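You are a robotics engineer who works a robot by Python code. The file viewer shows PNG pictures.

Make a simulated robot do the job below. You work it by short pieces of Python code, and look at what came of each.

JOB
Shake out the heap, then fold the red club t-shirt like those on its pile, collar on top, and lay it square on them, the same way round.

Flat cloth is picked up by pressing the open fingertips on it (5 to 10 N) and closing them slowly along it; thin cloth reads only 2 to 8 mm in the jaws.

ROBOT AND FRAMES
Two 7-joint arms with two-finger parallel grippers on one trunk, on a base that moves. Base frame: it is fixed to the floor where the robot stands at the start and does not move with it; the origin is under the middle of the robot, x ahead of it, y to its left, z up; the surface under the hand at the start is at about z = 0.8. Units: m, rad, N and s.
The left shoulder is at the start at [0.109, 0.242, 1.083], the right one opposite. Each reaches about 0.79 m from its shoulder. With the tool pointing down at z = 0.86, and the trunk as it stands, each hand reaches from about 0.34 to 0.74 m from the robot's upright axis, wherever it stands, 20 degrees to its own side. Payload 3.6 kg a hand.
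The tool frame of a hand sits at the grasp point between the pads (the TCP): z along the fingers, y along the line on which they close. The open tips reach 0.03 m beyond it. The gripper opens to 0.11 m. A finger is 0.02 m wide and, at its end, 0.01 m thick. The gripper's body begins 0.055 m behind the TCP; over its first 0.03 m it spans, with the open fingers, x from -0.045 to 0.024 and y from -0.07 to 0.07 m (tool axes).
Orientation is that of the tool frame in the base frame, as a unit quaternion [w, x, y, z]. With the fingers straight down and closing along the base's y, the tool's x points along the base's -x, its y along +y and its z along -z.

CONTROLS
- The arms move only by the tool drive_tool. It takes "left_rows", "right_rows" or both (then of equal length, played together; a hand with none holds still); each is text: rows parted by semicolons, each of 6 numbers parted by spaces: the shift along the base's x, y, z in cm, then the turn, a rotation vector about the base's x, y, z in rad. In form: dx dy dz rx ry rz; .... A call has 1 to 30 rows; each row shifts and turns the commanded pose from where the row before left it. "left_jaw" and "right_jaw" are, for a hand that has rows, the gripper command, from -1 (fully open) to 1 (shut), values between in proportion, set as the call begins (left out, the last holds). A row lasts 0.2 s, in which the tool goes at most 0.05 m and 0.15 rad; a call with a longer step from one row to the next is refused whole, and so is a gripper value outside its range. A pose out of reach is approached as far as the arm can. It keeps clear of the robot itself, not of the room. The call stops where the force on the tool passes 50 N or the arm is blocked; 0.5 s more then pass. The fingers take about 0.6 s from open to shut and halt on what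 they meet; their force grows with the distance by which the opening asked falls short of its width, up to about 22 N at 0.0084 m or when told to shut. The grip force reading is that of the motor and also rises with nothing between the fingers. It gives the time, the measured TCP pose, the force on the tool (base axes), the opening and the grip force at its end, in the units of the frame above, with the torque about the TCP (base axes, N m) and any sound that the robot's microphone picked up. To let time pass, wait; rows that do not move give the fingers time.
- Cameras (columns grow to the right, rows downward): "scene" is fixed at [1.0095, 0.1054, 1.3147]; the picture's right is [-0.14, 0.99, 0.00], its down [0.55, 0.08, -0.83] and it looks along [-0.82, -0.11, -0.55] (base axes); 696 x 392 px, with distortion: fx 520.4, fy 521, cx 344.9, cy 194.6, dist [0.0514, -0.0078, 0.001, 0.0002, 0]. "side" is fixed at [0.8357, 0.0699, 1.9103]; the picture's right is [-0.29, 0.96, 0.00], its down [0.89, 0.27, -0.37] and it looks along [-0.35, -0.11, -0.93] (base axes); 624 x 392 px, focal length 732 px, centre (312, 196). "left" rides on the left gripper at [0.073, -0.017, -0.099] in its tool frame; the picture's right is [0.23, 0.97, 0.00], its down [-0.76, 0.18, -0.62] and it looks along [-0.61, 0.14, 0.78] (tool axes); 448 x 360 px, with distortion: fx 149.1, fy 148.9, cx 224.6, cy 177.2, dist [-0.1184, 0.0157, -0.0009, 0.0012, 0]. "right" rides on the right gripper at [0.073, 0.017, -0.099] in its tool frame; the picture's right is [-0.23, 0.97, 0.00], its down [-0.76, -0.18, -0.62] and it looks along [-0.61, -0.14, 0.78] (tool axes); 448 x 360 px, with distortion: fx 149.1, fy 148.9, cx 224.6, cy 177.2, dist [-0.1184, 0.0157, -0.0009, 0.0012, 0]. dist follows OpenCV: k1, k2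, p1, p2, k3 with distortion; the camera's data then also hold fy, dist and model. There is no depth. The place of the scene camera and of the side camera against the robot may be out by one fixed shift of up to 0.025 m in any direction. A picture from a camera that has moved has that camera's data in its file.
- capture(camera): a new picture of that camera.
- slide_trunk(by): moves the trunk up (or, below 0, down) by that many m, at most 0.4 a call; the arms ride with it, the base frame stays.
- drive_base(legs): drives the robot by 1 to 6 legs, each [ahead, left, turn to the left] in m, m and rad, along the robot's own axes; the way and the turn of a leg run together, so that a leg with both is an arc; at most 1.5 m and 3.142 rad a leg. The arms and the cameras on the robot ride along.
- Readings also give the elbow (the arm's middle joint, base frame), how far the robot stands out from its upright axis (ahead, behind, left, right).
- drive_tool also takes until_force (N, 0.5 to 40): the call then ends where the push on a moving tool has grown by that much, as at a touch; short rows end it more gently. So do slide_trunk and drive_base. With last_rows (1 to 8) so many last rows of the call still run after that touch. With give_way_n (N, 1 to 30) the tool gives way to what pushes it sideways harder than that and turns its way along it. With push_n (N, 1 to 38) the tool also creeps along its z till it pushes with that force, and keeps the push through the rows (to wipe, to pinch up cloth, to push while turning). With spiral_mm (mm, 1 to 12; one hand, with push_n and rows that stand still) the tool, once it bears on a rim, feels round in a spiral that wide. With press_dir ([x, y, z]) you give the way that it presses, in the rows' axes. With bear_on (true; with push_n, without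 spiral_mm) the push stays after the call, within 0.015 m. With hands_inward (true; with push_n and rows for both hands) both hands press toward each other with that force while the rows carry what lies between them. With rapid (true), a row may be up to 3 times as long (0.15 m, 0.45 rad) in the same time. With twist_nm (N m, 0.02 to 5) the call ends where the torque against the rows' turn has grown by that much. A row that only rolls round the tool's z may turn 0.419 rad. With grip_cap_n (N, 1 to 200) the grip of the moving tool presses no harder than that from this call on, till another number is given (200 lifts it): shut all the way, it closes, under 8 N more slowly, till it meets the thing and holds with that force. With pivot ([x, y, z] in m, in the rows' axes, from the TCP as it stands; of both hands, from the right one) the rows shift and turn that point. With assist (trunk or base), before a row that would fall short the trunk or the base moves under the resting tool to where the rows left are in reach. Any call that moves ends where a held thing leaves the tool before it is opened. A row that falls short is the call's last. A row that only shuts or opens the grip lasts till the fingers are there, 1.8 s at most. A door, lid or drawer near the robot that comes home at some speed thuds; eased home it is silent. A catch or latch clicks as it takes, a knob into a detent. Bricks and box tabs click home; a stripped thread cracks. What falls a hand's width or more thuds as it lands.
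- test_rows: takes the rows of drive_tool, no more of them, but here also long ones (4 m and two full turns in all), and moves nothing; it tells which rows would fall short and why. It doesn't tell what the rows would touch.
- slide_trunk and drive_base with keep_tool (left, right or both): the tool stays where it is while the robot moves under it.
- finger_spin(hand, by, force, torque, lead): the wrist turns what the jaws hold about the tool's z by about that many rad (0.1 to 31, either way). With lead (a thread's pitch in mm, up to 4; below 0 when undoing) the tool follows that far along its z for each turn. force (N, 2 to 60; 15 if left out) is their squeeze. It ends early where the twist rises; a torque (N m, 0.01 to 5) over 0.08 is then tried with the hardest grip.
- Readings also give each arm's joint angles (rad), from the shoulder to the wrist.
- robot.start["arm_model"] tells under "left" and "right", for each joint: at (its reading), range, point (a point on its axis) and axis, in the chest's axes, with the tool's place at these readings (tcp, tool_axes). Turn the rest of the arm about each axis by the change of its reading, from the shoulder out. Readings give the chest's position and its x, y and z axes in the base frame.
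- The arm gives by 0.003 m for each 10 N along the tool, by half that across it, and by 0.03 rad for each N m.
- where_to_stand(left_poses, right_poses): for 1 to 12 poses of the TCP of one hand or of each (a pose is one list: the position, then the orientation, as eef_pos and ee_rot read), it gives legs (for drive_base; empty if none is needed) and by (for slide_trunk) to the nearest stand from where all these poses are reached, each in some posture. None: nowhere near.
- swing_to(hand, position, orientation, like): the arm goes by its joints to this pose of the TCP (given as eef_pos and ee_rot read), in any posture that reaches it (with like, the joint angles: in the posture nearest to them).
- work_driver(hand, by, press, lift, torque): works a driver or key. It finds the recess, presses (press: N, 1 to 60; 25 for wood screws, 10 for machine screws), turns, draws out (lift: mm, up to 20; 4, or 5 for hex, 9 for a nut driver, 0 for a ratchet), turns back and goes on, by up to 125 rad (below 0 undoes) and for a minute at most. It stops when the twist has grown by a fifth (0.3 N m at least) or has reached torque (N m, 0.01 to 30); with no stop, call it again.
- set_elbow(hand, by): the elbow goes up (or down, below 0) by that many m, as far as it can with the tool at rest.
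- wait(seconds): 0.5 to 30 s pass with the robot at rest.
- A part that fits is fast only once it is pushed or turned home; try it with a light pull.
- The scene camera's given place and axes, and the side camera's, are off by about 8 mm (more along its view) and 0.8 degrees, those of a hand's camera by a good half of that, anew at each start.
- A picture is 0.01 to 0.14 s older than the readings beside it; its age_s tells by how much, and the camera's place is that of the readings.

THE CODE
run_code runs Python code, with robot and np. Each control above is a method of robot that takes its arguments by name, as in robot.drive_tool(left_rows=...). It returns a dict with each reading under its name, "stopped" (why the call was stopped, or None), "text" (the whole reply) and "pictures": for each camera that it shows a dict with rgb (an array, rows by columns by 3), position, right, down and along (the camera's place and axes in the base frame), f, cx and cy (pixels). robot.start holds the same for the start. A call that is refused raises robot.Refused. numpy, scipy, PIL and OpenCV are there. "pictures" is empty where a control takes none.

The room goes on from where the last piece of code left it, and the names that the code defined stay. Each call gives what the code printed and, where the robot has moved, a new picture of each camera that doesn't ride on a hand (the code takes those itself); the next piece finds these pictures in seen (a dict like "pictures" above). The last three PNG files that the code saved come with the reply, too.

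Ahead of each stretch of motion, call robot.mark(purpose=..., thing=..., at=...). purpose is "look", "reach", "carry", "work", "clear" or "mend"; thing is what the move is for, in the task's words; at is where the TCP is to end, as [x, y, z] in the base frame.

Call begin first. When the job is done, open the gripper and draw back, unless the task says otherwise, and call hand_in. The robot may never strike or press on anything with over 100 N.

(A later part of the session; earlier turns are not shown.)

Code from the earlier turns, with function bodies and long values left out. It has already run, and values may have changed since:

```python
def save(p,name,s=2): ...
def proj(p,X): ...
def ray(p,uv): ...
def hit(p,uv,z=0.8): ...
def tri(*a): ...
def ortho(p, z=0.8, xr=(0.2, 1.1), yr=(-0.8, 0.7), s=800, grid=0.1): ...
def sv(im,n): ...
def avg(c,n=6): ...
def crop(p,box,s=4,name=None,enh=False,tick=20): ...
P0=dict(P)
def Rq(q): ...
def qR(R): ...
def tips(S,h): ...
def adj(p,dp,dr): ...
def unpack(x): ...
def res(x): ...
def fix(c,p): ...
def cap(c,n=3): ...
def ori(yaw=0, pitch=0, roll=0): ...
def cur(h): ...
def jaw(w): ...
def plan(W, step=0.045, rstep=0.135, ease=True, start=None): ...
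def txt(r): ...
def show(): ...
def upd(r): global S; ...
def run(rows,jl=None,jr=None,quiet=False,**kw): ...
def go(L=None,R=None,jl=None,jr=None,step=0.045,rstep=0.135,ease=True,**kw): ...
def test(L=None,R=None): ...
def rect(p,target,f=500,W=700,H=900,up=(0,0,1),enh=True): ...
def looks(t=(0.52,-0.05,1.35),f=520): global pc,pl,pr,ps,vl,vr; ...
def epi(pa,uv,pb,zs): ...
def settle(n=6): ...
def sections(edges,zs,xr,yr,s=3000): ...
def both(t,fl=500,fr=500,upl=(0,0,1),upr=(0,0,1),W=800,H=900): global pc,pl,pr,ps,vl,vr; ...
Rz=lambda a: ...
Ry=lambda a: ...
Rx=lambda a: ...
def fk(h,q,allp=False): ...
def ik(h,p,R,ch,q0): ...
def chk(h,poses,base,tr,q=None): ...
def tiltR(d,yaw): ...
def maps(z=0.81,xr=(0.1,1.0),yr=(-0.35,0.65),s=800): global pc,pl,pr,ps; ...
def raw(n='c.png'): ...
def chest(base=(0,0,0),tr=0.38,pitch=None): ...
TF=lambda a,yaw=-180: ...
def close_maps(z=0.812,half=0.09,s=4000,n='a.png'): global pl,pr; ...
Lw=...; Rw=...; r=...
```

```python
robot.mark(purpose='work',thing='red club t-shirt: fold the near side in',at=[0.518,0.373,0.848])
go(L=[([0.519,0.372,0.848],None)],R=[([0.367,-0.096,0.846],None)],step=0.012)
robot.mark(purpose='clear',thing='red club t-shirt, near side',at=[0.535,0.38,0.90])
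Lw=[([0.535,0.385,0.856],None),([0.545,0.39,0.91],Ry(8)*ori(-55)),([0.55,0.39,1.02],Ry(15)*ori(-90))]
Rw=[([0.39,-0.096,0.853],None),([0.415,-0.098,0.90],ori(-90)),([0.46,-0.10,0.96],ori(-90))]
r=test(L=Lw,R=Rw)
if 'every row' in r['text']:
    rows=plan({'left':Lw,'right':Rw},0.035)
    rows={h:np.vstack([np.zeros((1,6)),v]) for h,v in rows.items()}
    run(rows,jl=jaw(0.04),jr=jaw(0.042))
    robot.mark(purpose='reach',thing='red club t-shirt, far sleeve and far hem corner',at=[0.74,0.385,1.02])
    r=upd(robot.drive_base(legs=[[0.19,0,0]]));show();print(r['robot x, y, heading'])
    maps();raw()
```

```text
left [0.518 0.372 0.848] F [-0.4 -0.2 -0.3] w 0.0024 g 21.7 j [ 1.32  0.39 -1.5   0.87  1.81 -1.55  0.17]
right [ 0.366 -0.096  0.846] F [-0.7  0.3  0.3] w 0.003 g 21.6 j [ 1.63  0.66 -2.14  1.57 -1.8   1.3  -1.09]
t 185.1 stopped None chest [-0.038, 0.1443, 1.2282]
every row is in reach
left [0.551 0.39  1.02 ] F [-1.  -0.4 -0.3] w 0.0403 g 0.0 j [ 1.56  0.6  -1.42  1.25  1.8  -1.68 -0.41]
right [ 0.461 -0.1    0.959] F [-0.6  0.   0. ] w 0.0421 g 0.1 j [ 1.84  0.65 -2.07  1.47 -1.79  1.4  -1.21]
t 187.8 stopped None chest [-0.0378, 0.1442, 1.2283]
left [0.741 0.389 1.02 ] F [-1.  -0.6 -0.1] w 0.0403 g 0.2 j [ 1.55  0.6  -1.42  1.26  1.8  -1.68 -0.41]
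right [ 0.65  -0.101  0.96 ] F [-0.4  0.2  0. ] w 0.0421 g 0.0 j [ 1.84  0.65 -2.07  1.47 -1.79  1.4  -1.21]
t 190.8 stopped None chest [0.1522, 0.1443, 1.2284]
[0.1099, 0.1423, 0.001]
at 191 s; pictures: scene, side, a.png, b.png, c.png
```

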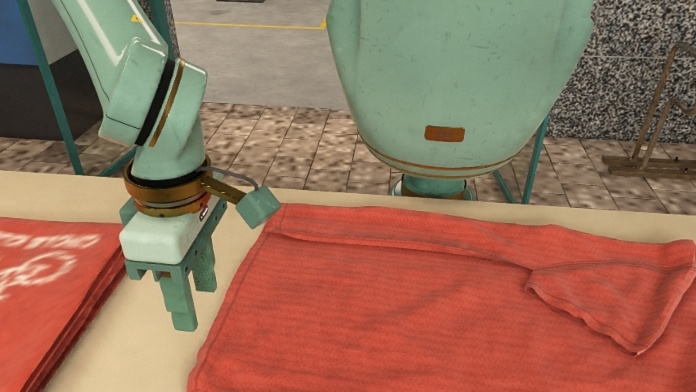

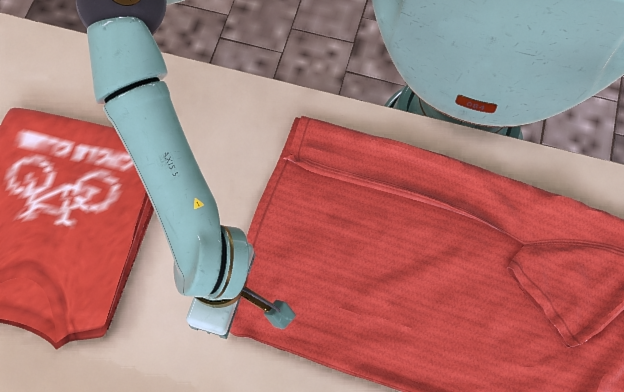

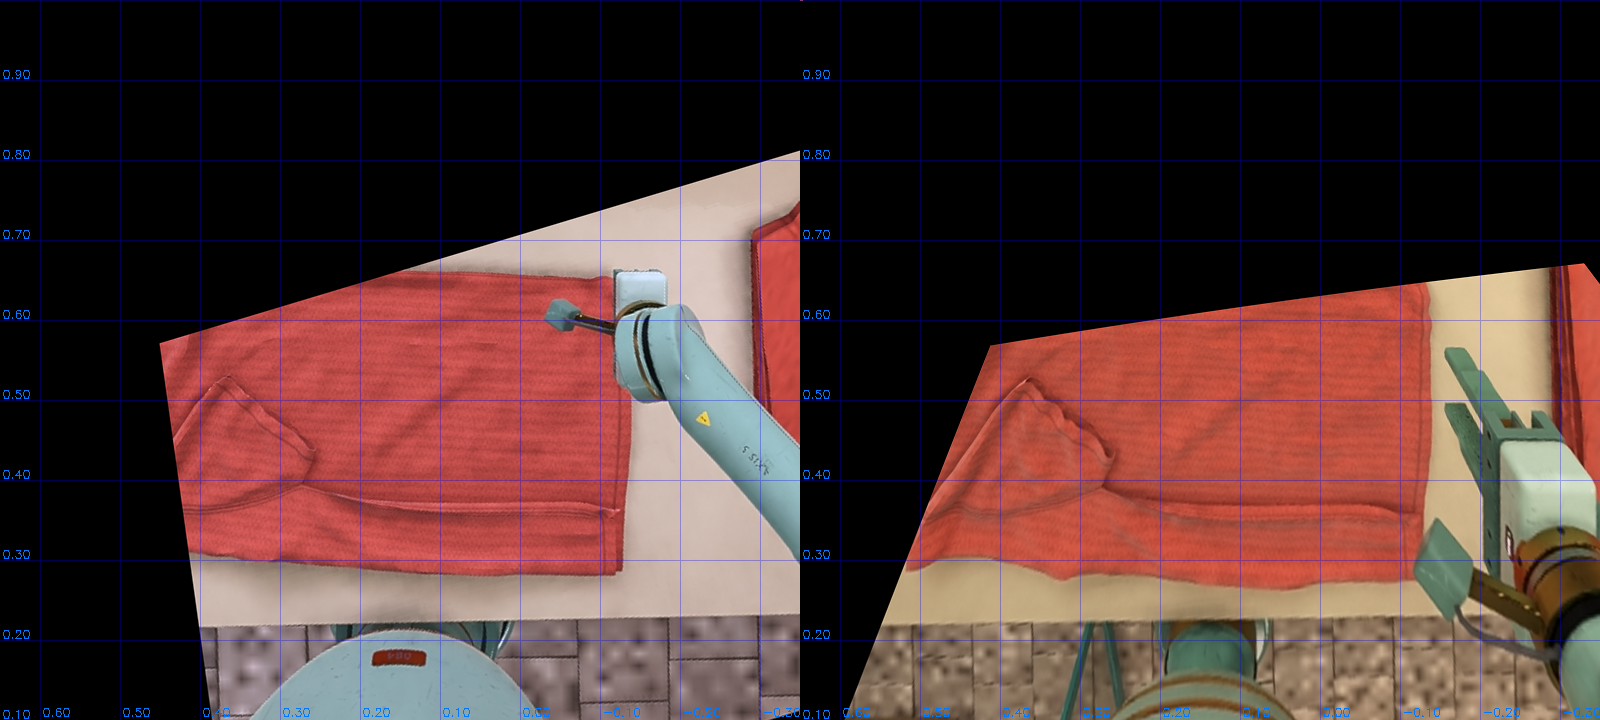

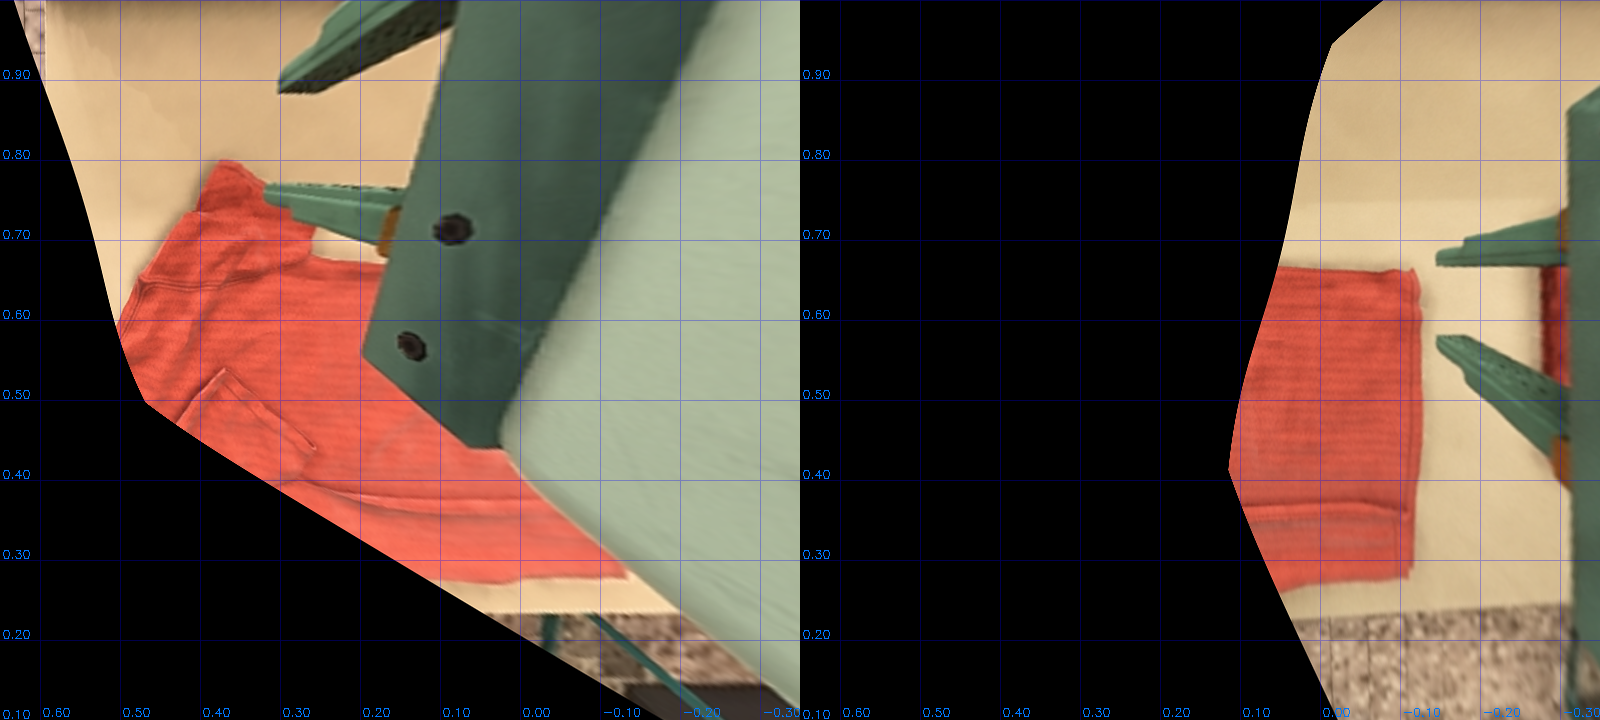

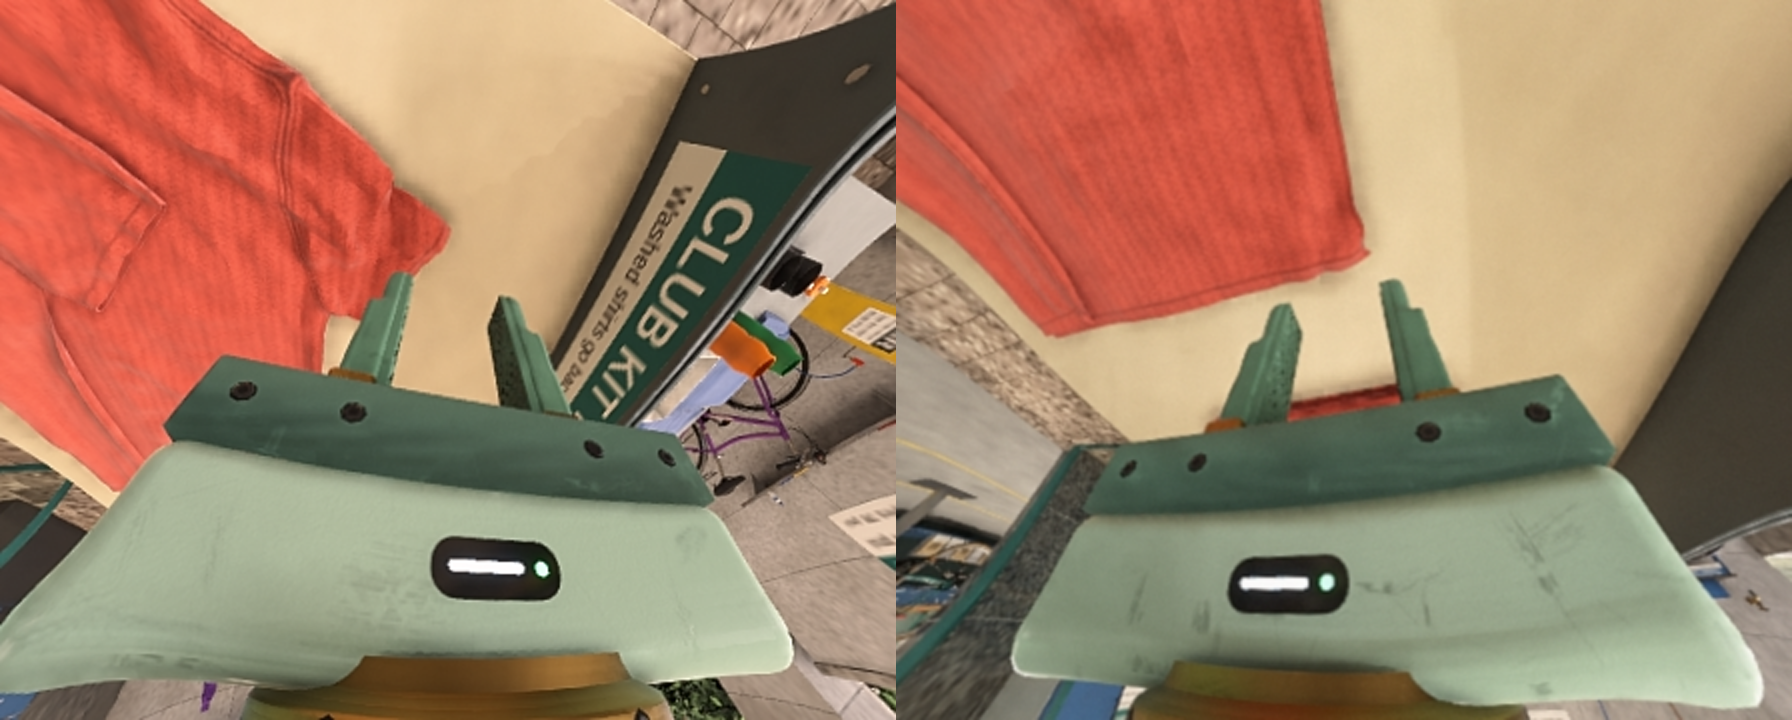

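```python
RLf=ori(-25,27)
Lw=[([0.765,0.385,0.865],RLf)];Rw=[([0.646,-0.099,0.86],ori(-90))]
r=test(L=Lw+[([0.765,0.385,0.833],None)],R=Rw+[([0.646,-0.099,0.835],None)])
if 'every row' in r['text']:
    robot.mark(purpose='reach',thing='red club t-shirt, far sleeve corner and far hem corner',at=[0.765,0.385,0.835])
    go(L=Lw,R=Rw,jl=jaw(0.045),jr=jaw(0.044))
    close_maps(0.81);raw()
```

```text
every row is in reach
left [0.764 0.385 0.866] F [-1.1 -0.6 -0.2] w 0.0454 g 0.0 j [ 1.22  0.55 -1.34  1.04  1.49 -1.04  0.33]
right [ 0.645 -0.099  0.86 ] F [-0.4  0.   0.1] w 0.0451 g 0.0 j [ 1.62  0.58 -2.07  1.35 -1.84  1.22 -1.15]
t 193.8 stopped None chest [0.1513, 0.1445, 1.2284]
at 194 s; pictures: scene, side, a.png, c.png
```

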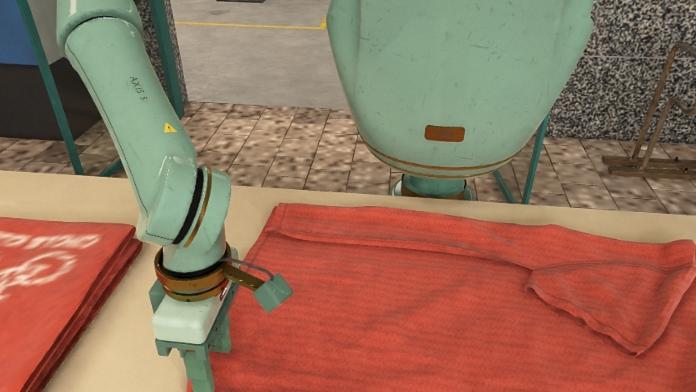

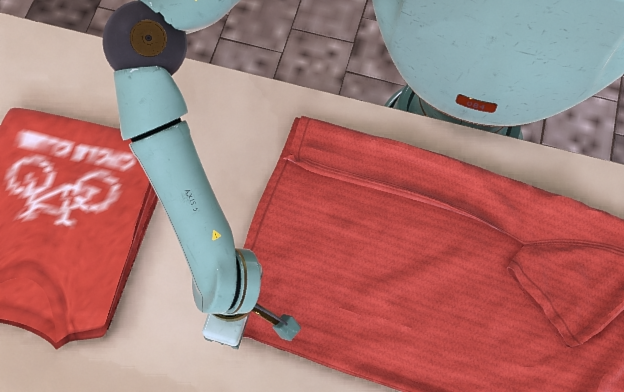

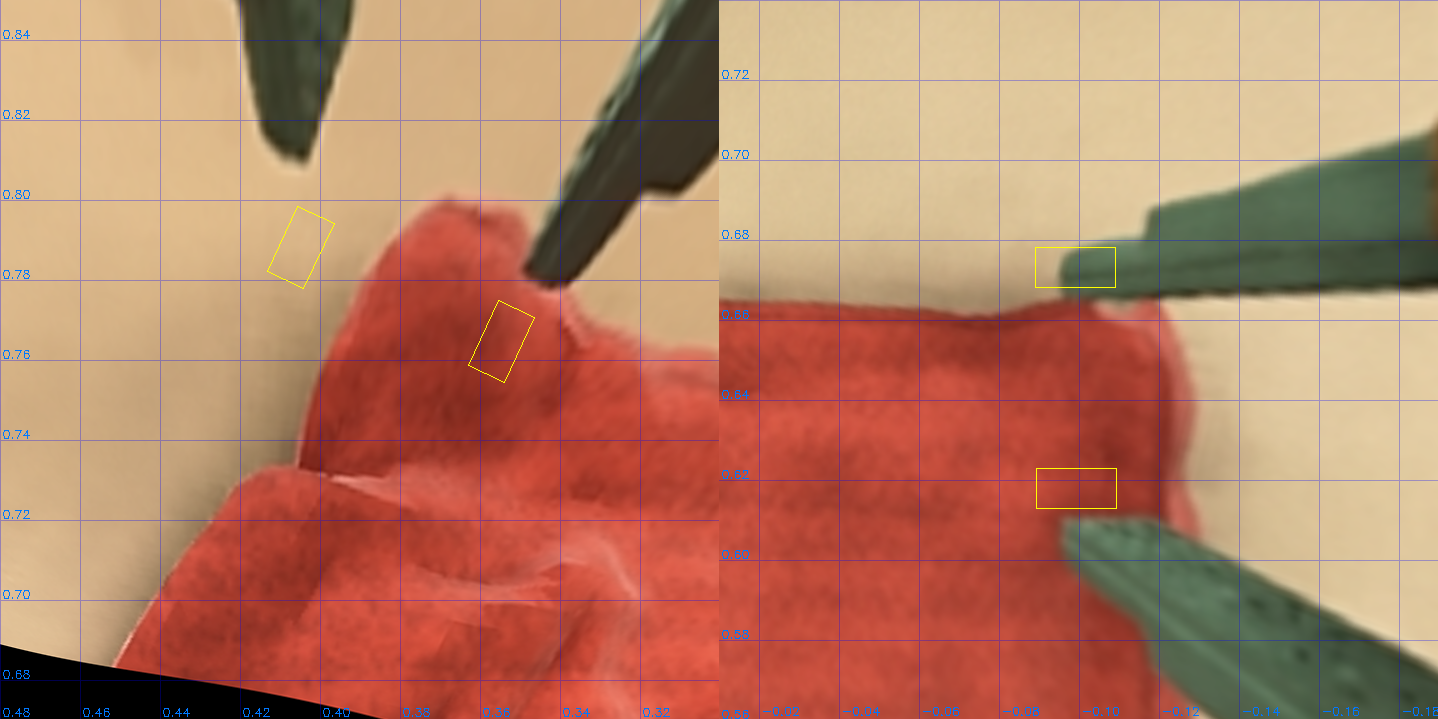

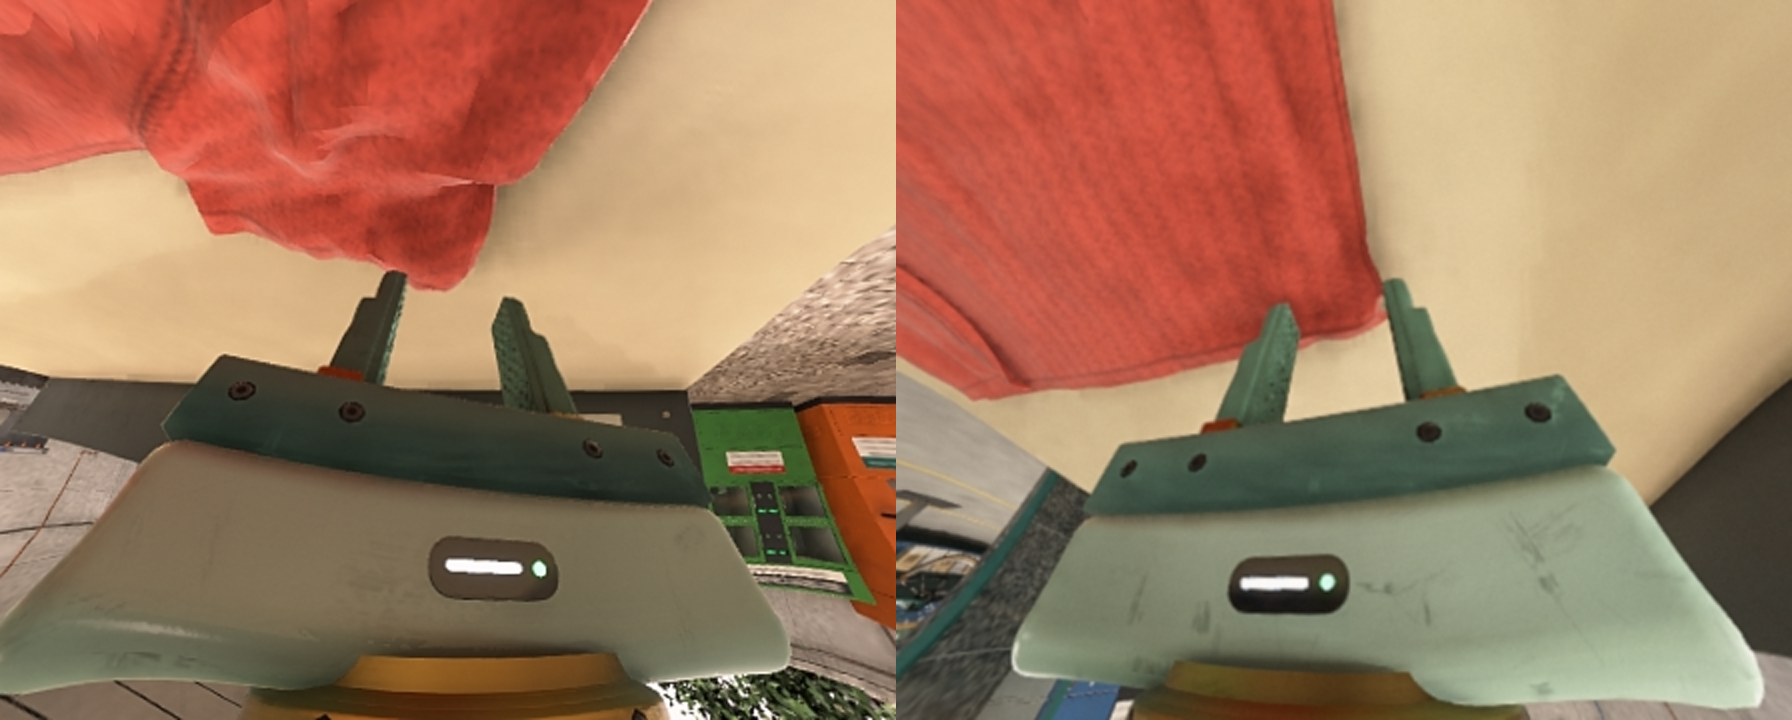

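```python
go(L=[([0.765,0.381,0.837],None)],R=[([0.649,-0.10,0.839],None)],step=0.014)
run({'left':np.zeros((4,6)),'right':np.zeros((4,6))},push_n=6)
run({'left':np.zeros((4,6)),'right':np.zeros((4,6))},jl=1,jr=1,push_n=6)
close_maps(0.81);raw()
```

```text
left [0.765 0.381 0.837] F [-1.1 -0.8 -0.3] w 0.0454 g 0.0 j [ 1.18  0.49 -1.33  0.94  1.47 -0.97  0.26]
right [ 0.649 -0.1    0.84 ] F [-0.4  0.1  0.2] w 0.0451 g 0.1 j [ 1.57  0.56 -2.06  1.28 -1.84  1.19 -1.17]
t 194.9 stopped None chest [0.1514, 0.1445, 1.2283]
left [0.768 0.379 0.833] F [-1.8 -0.1  4.2] w 0.0453 g 0.1 j [ 1.18  0.47 -1.32  0.9   1.48 -0.96  0.23]
right [ 0.649 -0.1    0.836] F [-0.4 -0.4  5.2] w 0.0451 g 0.0 j [ 1.56  0.55 -2.06  1.26 -1.83  1.18 -1.18]
t 196.2 stopped None chest [0.1502, 0.1444, 1.2285]
left [0.768 0.378 0.833] F [-1.9 -0.3  5.7] w 0.0038 g 5.6 j [ 1.18  0.47 -1.33  0.9   1.47 -0.96  0.24]
right [ 0.649 -0.1    0.836] F [-1.3 -0.1  5.7] w 0.0034 g 21.8 j [ 1.56  0.55 -2.06  1.26 -1.83  1.19 -1.18]
t 202.0 stopped None chest [0.15, 0.1442, 1.2284]
at 202 s; pictures: scene, side, a.png, c.png
```

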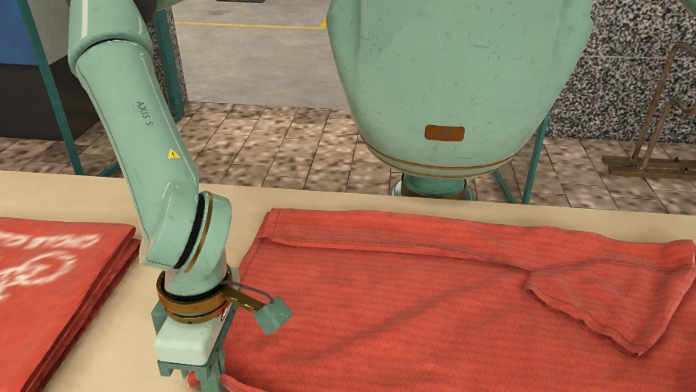

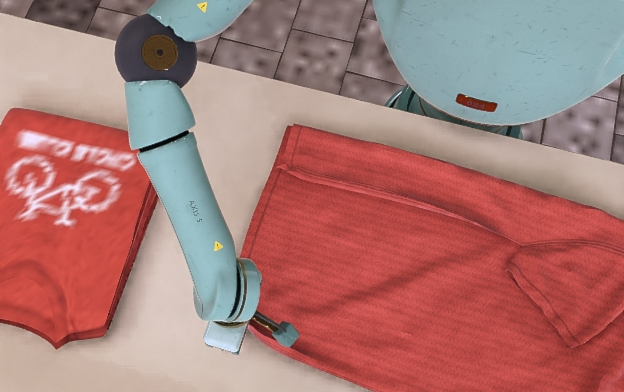

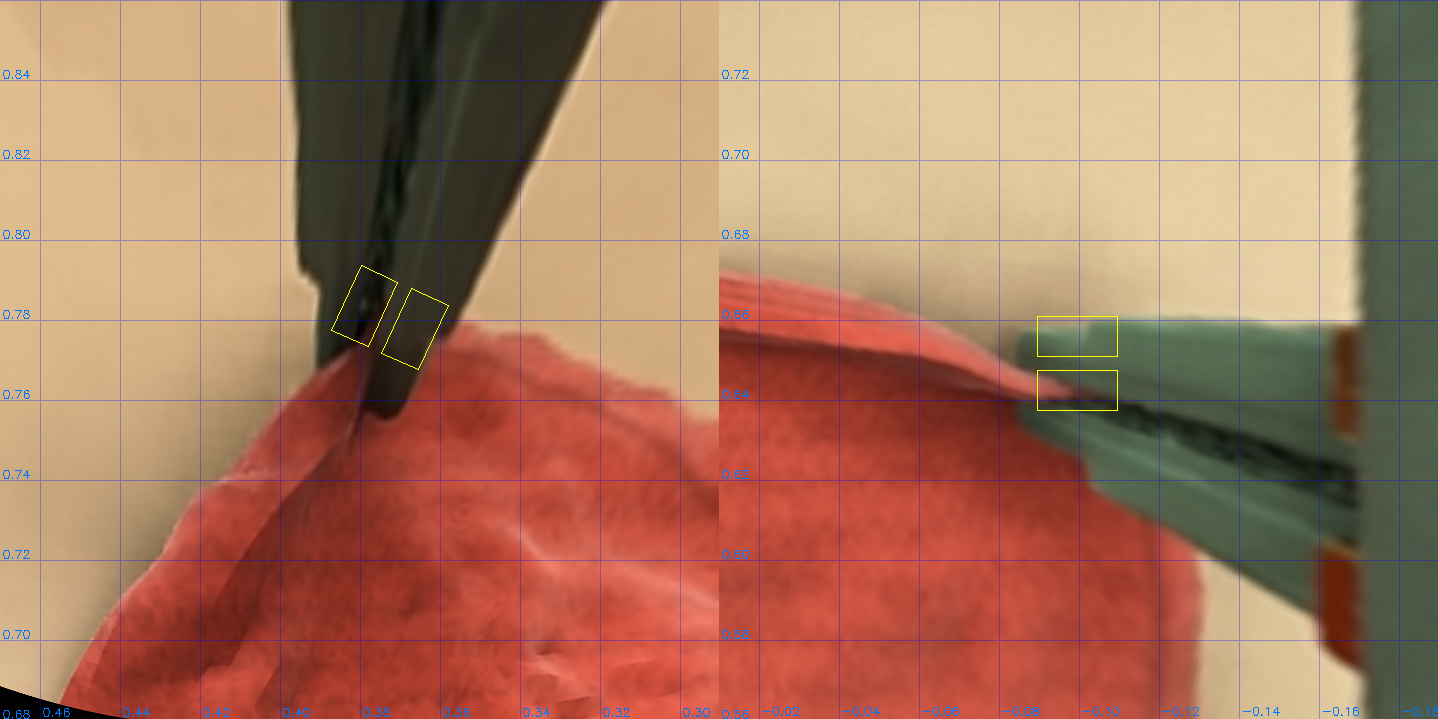

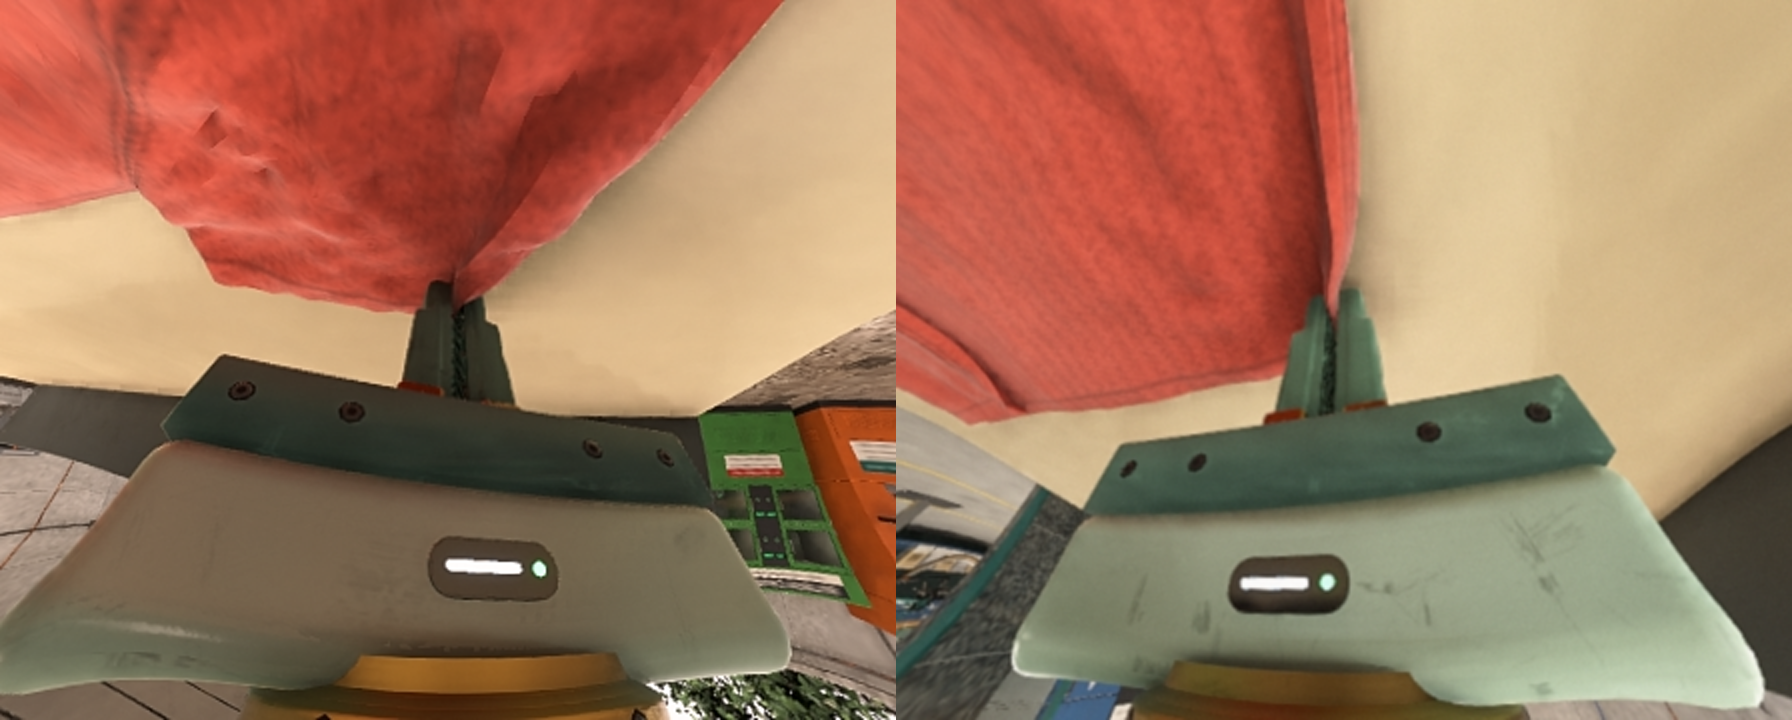

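```python
Lw=[([0.725,0.38,0.915],ori(-42,18)),([0.59,0.382,0.98],ori(-85,0)),([0.455,0.386,0.93],ori(-125)),([0.40,0.388,0.858],ori(-140))]
Rw=[([0.632,-0.10,0.872],None),([0.577,-0.098,0.889],None),([0.525,-0.097,0.872],Ry(4)*ori(-90)),([0.503,-0.096,0.85],Ry(8)*ori(-90))]
r=test(L=Lw,R=Rw)
if 'every row' in r['text']:
    robot.mark(purpose='work',thing='red club t-shirt: fold the far side in',at=[0.40,0.388,0.858])
    go(L=Lw,R=Rw,step=0.035)
    maps();raw()
```

```text
every row is in reach
left [0.401 0.388 0.854] F [-0.3 -0.5  0.1] w 0.0035 g 5.5 j [ 0.97  1.09 -1.52  2.32  1.42 -1.66 -0.66]
right [ 0.504 -0.096  0.847] F [-0.4  0.1  0.8] w 0.0034 g 21.5 j [ 1.62  0.87 -2.18  2.05 -2.43  1.15 -0.5 ]
t 206.6 stopped None chest [0.1512, 0.1443, 1.2283]
at 207 s; pictures: scene, side, a.png, b.png, c.png
```

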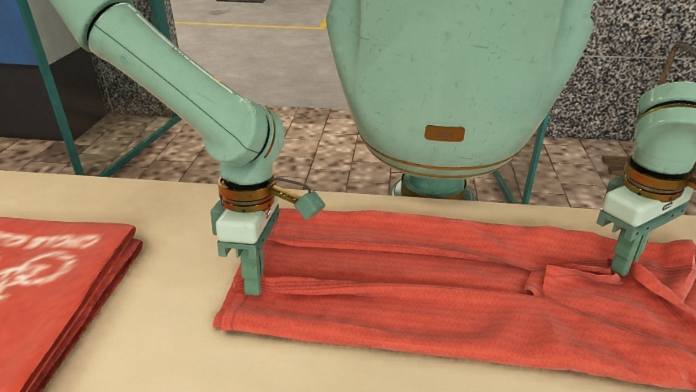

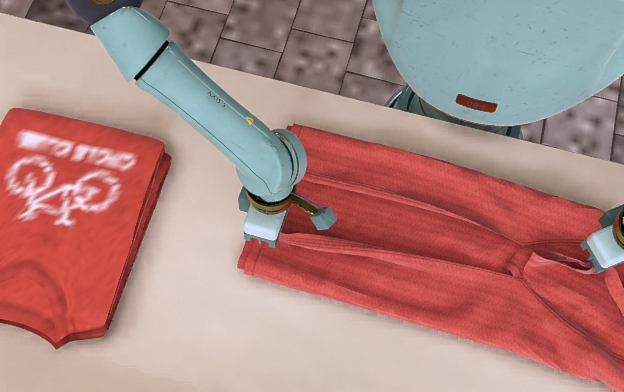

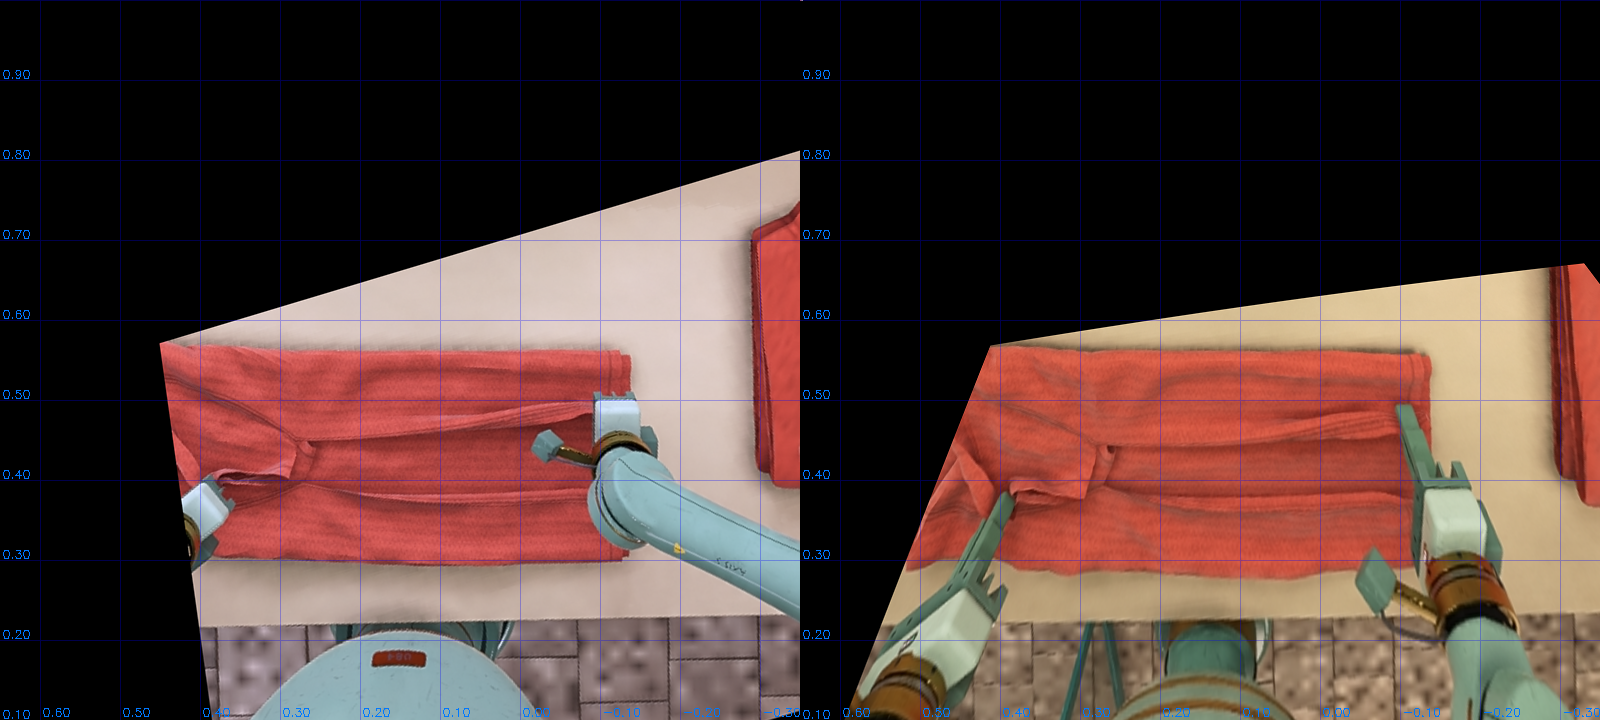

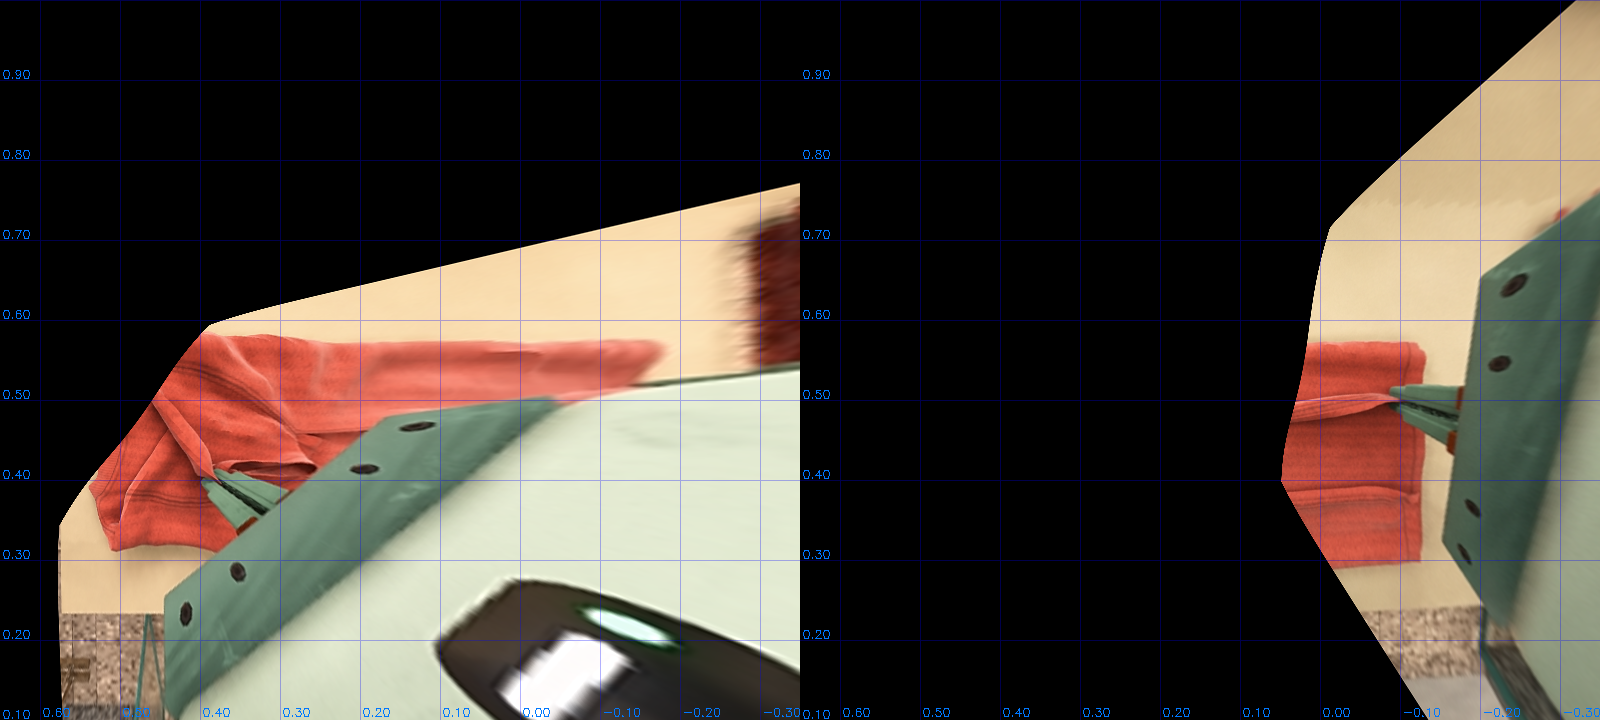

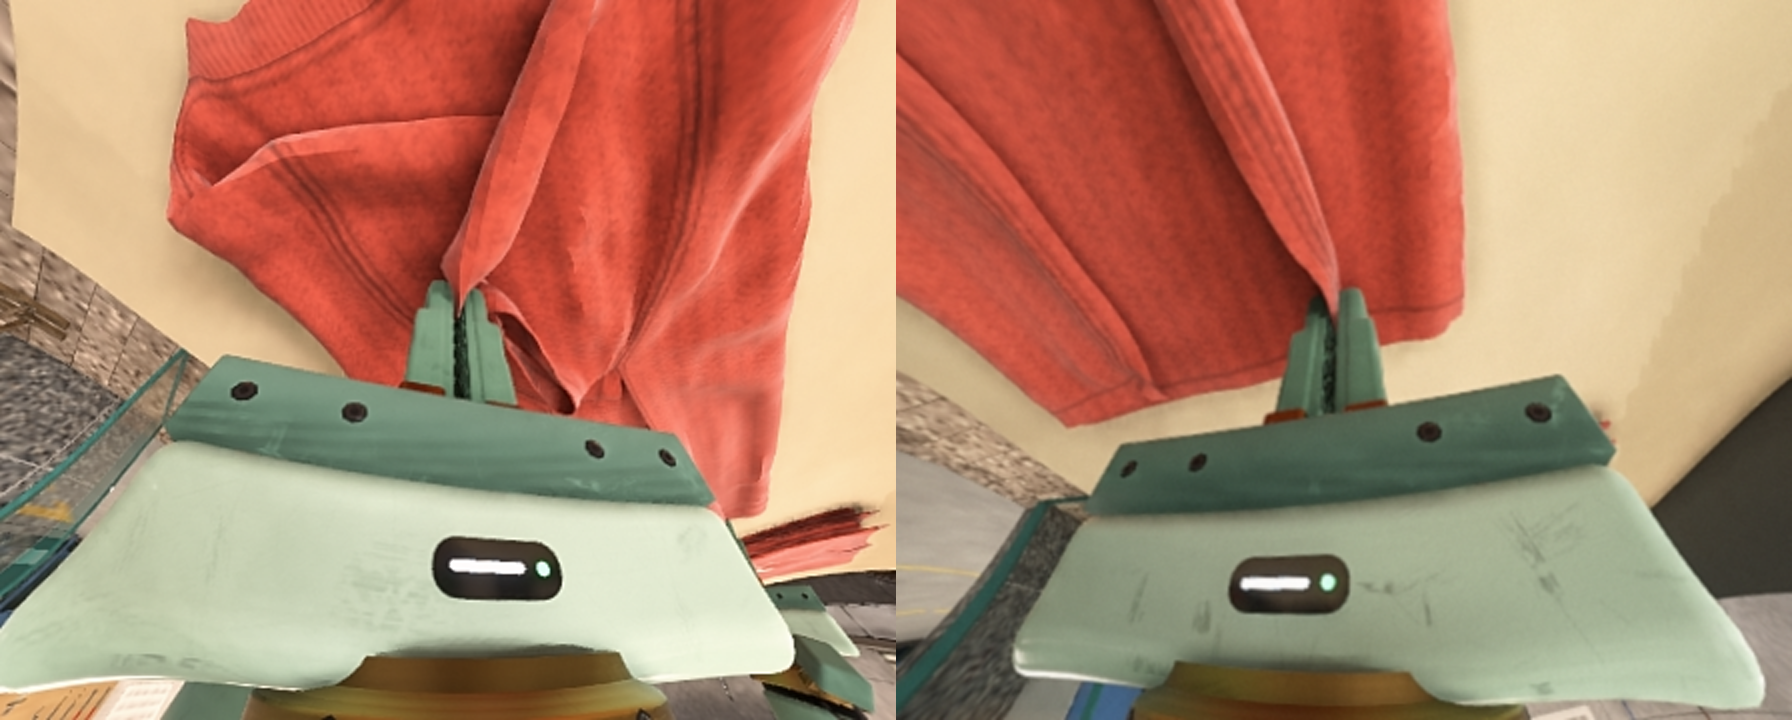

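```python
robot.mark(purpose='clear',thing='red club t-shirt, far side',at=[0.385,0.40,0.91])
Lw=[([0.385,0.402,0.862],None),([0.40,0.40,0.92],ori(-148)),([0.55,0.30,1.02],ori(-170)),([0.685,0.07,0.96],ori(-180))]
Rw=[([0.482,-0.096,0.855],None),([0.475,-0.09,0.91],ori(-100)),([0.48,-0.02,0.96],ori(-150)),([0.50,0.06,0.95],ori(-180))]
r=test(L=Lw,R=Rw)
if 'every row' in r['text']:
    rows=plan({'left':Lw,'right':Rw},0.045)
    rows={h:np.vstack([np.zeros((2,6)),v]) for h,v in rows.items()}
    run(rows,jl=jaw(0.04),jr=jaw(0.04))
    robot.mark(purpose='reach',thing='red club t-shirt, hem end',at=[0.525,-0.115,0.96])
    r=upd(robot.drive_base(legs=[[-0.16,-0.18,0]]));show();print(r['robot x, y, heading'])
    maps();raw()
```

```text
left hand would fall short: row 16 (row 16: joint 2 at its end (1 is at the shoulder); short by 0.006 m and 0.0 rad; the last pose is in reach with the trunk moved by -0.05 m; with assist the robot looks for a place from which the rows are in reach)
at 207 s; pictures: scene, side
```

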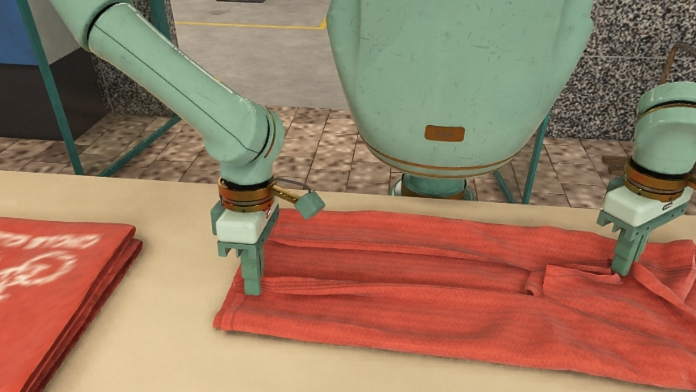

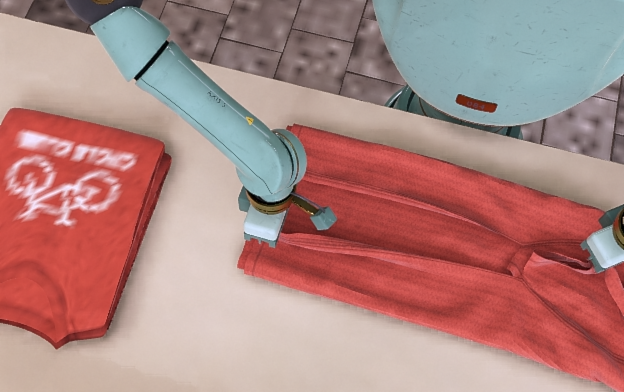

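```python
def handcam(h,p,R):
    sg=-1 if h=='left' else 1
    q=dict(P0[h]);q['position']=np.array(p)+R.apply([0.073,0.017*sg,-0.099])
    q['right']=R.apply([-0.23*sg,0.97,0]);q['down']=R.apply([-0.76,-0.18*sg,-0.62]);q['along']=R.apply([-0.61,-0.14*sg,0.78]);return q
cl=handcam('left',(0.098,0.392,0.866),ori(-140));cr=handcam('right',(0.217,-0.091,0.855),ori(-90))
print('wheel L',hit(cl,(210,104),0.06)-[-0.185,0.143,0],'wheel R',hit(cr,(177,90),0.06)-[-0.185,0.143,0],'foot',hit(cl,(235,37),0.0),hit(cl,(325,203),0))
ql=np.array([1.5,0.1,-1.4,1.3,1.8,-1.6,-1.9]);qr=np.array([1.4,0.5,-1.6,2.0,-2.3,1.6,1.0])
for bx in (0.0,0.03):
  for by in (-0.06,-0.09):
    print(bx,by);chk('left',[([0.525,-0.115,0.836],ori(-180))],(bx,by,0),0.14,ql);chk('right',[([0.34,-0.115,0.836],ori(-180))],(bx,by,0),0.14,qr)
  for by in (0.29,0.32):
    print('end',bx,by);chk('left',[([0.54,0.49,0.836],ori(-180))],(bx,by,0),0.14,ql);chk('right',[([0.35,0.49,0.836],ori(-180))],(bx,by,0),0.14,qr)
```

```text
wheel L [0.14433502 0.20816553 0.06      ] wheel R [ 0.14493234 -0.20838274  0.06      ] foot [0.26258496 0.53111257 0.        ] [ 0.29953744 -1.05621661  0.        ]
0.0 -0.06
left [ 0.52 -0.12  0.84] err 0.000 0.00 [ 1.27 -0.21 -1.56  0.66  1.7  -1.57 -1.76] el [0.33 0.09 1.11]
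right [ 0.34 -0.12  0.84] err 0.000 0.00 [ 1.28  0.39 -1.81  1.92 -2.55  1.62  1.15] el [ 0.33 -0.39  1.1 ]
0.0 -0.09
left [ 0.52 -0.12  0.84] err 0.000 0.00 [ 1.28 -0.08 -1.57  0.84  1.71 -1.59 -1.71] el [0.34 0.1  1.1 ]
right [ 0.34 -0.12  0.84] err 0.000 0.00 [ 1.28  0.3  -1.8   1.86 -2.54  1.63  1.17] el [ 0.34 -0.4   1.1 ]
end 0.0 0.29
left [0.54 0.49 0.84] err 0.000 0.00 [ 1.26  0.52 -1.52  1.25  1.73 -1.55 -1.92] el [0.32 0.66 1.11]
right [0.35 0.49 0.84] err 0.010 0.04 [ 1.08 -0.38 -1.57  1.05 -2.71  1.74  0.92] el [0.29 0.19 1.07]
end 0.0 0.32
left [0.54 0.49 0.84] err 0.000 0.00 [ 1.27  0.45 -1.53  1.22  1.72 -1.56 -1.87] el [0.33 0.67 1.11]
right [0.35 0.49 0.84] err 0.000 0.00 [ 1.24 -0.35 -1.77  1.1  -2.42  1.62  1.05] el [0.31 0.21 1.1 ]
0.03 -0.06
left [ 0.52 -0.12  0.84] err 0.000 0.00 [ 1.27 -0.11 -1.61  0.92  1.7  -1.6  -1.58] el [0.37 0.12 1.1 ]
right [ 0.34 -0.12  0.84] err 0.000 0.00 [ 1.26  0.39 -1.83  2.01 -2.62  1.65  1.23] el [ 0.36 -0.4   1.09]
0.03 -0.09
left [ 0.52 -0.12  0.84] err 0.000 0.00 [ 1.28 -0.   -1.61  1.05  1.71 -1.6  -1.56] el [0.38 0.12 1.1 ]
right [ 0.34 -0.12  0.84] err 0.000 0.00 [ 1.26  0.3  -1.83  1.95 -2.6   1.67  1.25] el [ 0.37 -0.4   1.09]
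end 0.03 0.29
left [0.54 0.49 0.84] err 0.000 0.00 [ 1.25  0.59 -1.55  1.42  1.7  -1.55 -1.82] el [0.34 0.68 1.11]
right [0.35 0.49 0.84] err 0.007 0.03 [ 1.03 -0.38 -1.57  1.13 -2.8   1.81  0.95] el [0.31 0.19 1.06]
end 0.03 0.32
left [0.54 0.49 0.84] err 0.000 0.00 [ 1.26  0.52 -1.56  1.4   1.7  -1.56 -1.77] el [0.35 0.69 1.11]
right [0.35 0.49 0.84] err 0.000 0.00 [ 1.22 -0.34 -1.79  1.21 -2.46  1.64  1.14] el [0.34 0.21 1.09]
at 207 s; pictures: none, as the robot has not moved
```

```python
show()
```

```text
left [0.401 0.388 0.854] F [-0.3 -0.5  0.1] w 0.0035 g 5.5 j [ 0.97  1.09 -1.52  2.32  1.42 -1.66 -0.66]
right [ 0.504 -0.096  0.847] F [-0.4  0.1  0.8] w 0.0034 g 21.5 j [ 1.62  0.87 -2.18  2.05 -2.43  1.15 -0.5 ]
t 206.6 stopped None chest [0.1512, 0.1443, 1.2283]
at 207 s; pictures: none, as the robot has not moved
```

```python
maps(z=0.812,xr=(0.15,0.85),yr=(-0.7,0.65),s=700)
raw()
for h in ('left','right'):
    p,R=cur(h);print(h,p,R.as_matrix().round(2))
```

```text
left [0.4007 0.3882 0.8543] [[ 0.77  0.64 -0.  ]
 [ 0.64 -0.77  0.  ]
 [ 0.   -0.   -1.  ]]
right [ 0.5038 -0.0962  0.8473] [[-0.    0.99  0.14]
 [ 1.    0.    0.01]
 [ 0.01  0.14 -0.99]]
at 207 s; pictures: a.png, b.png, c.png
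```

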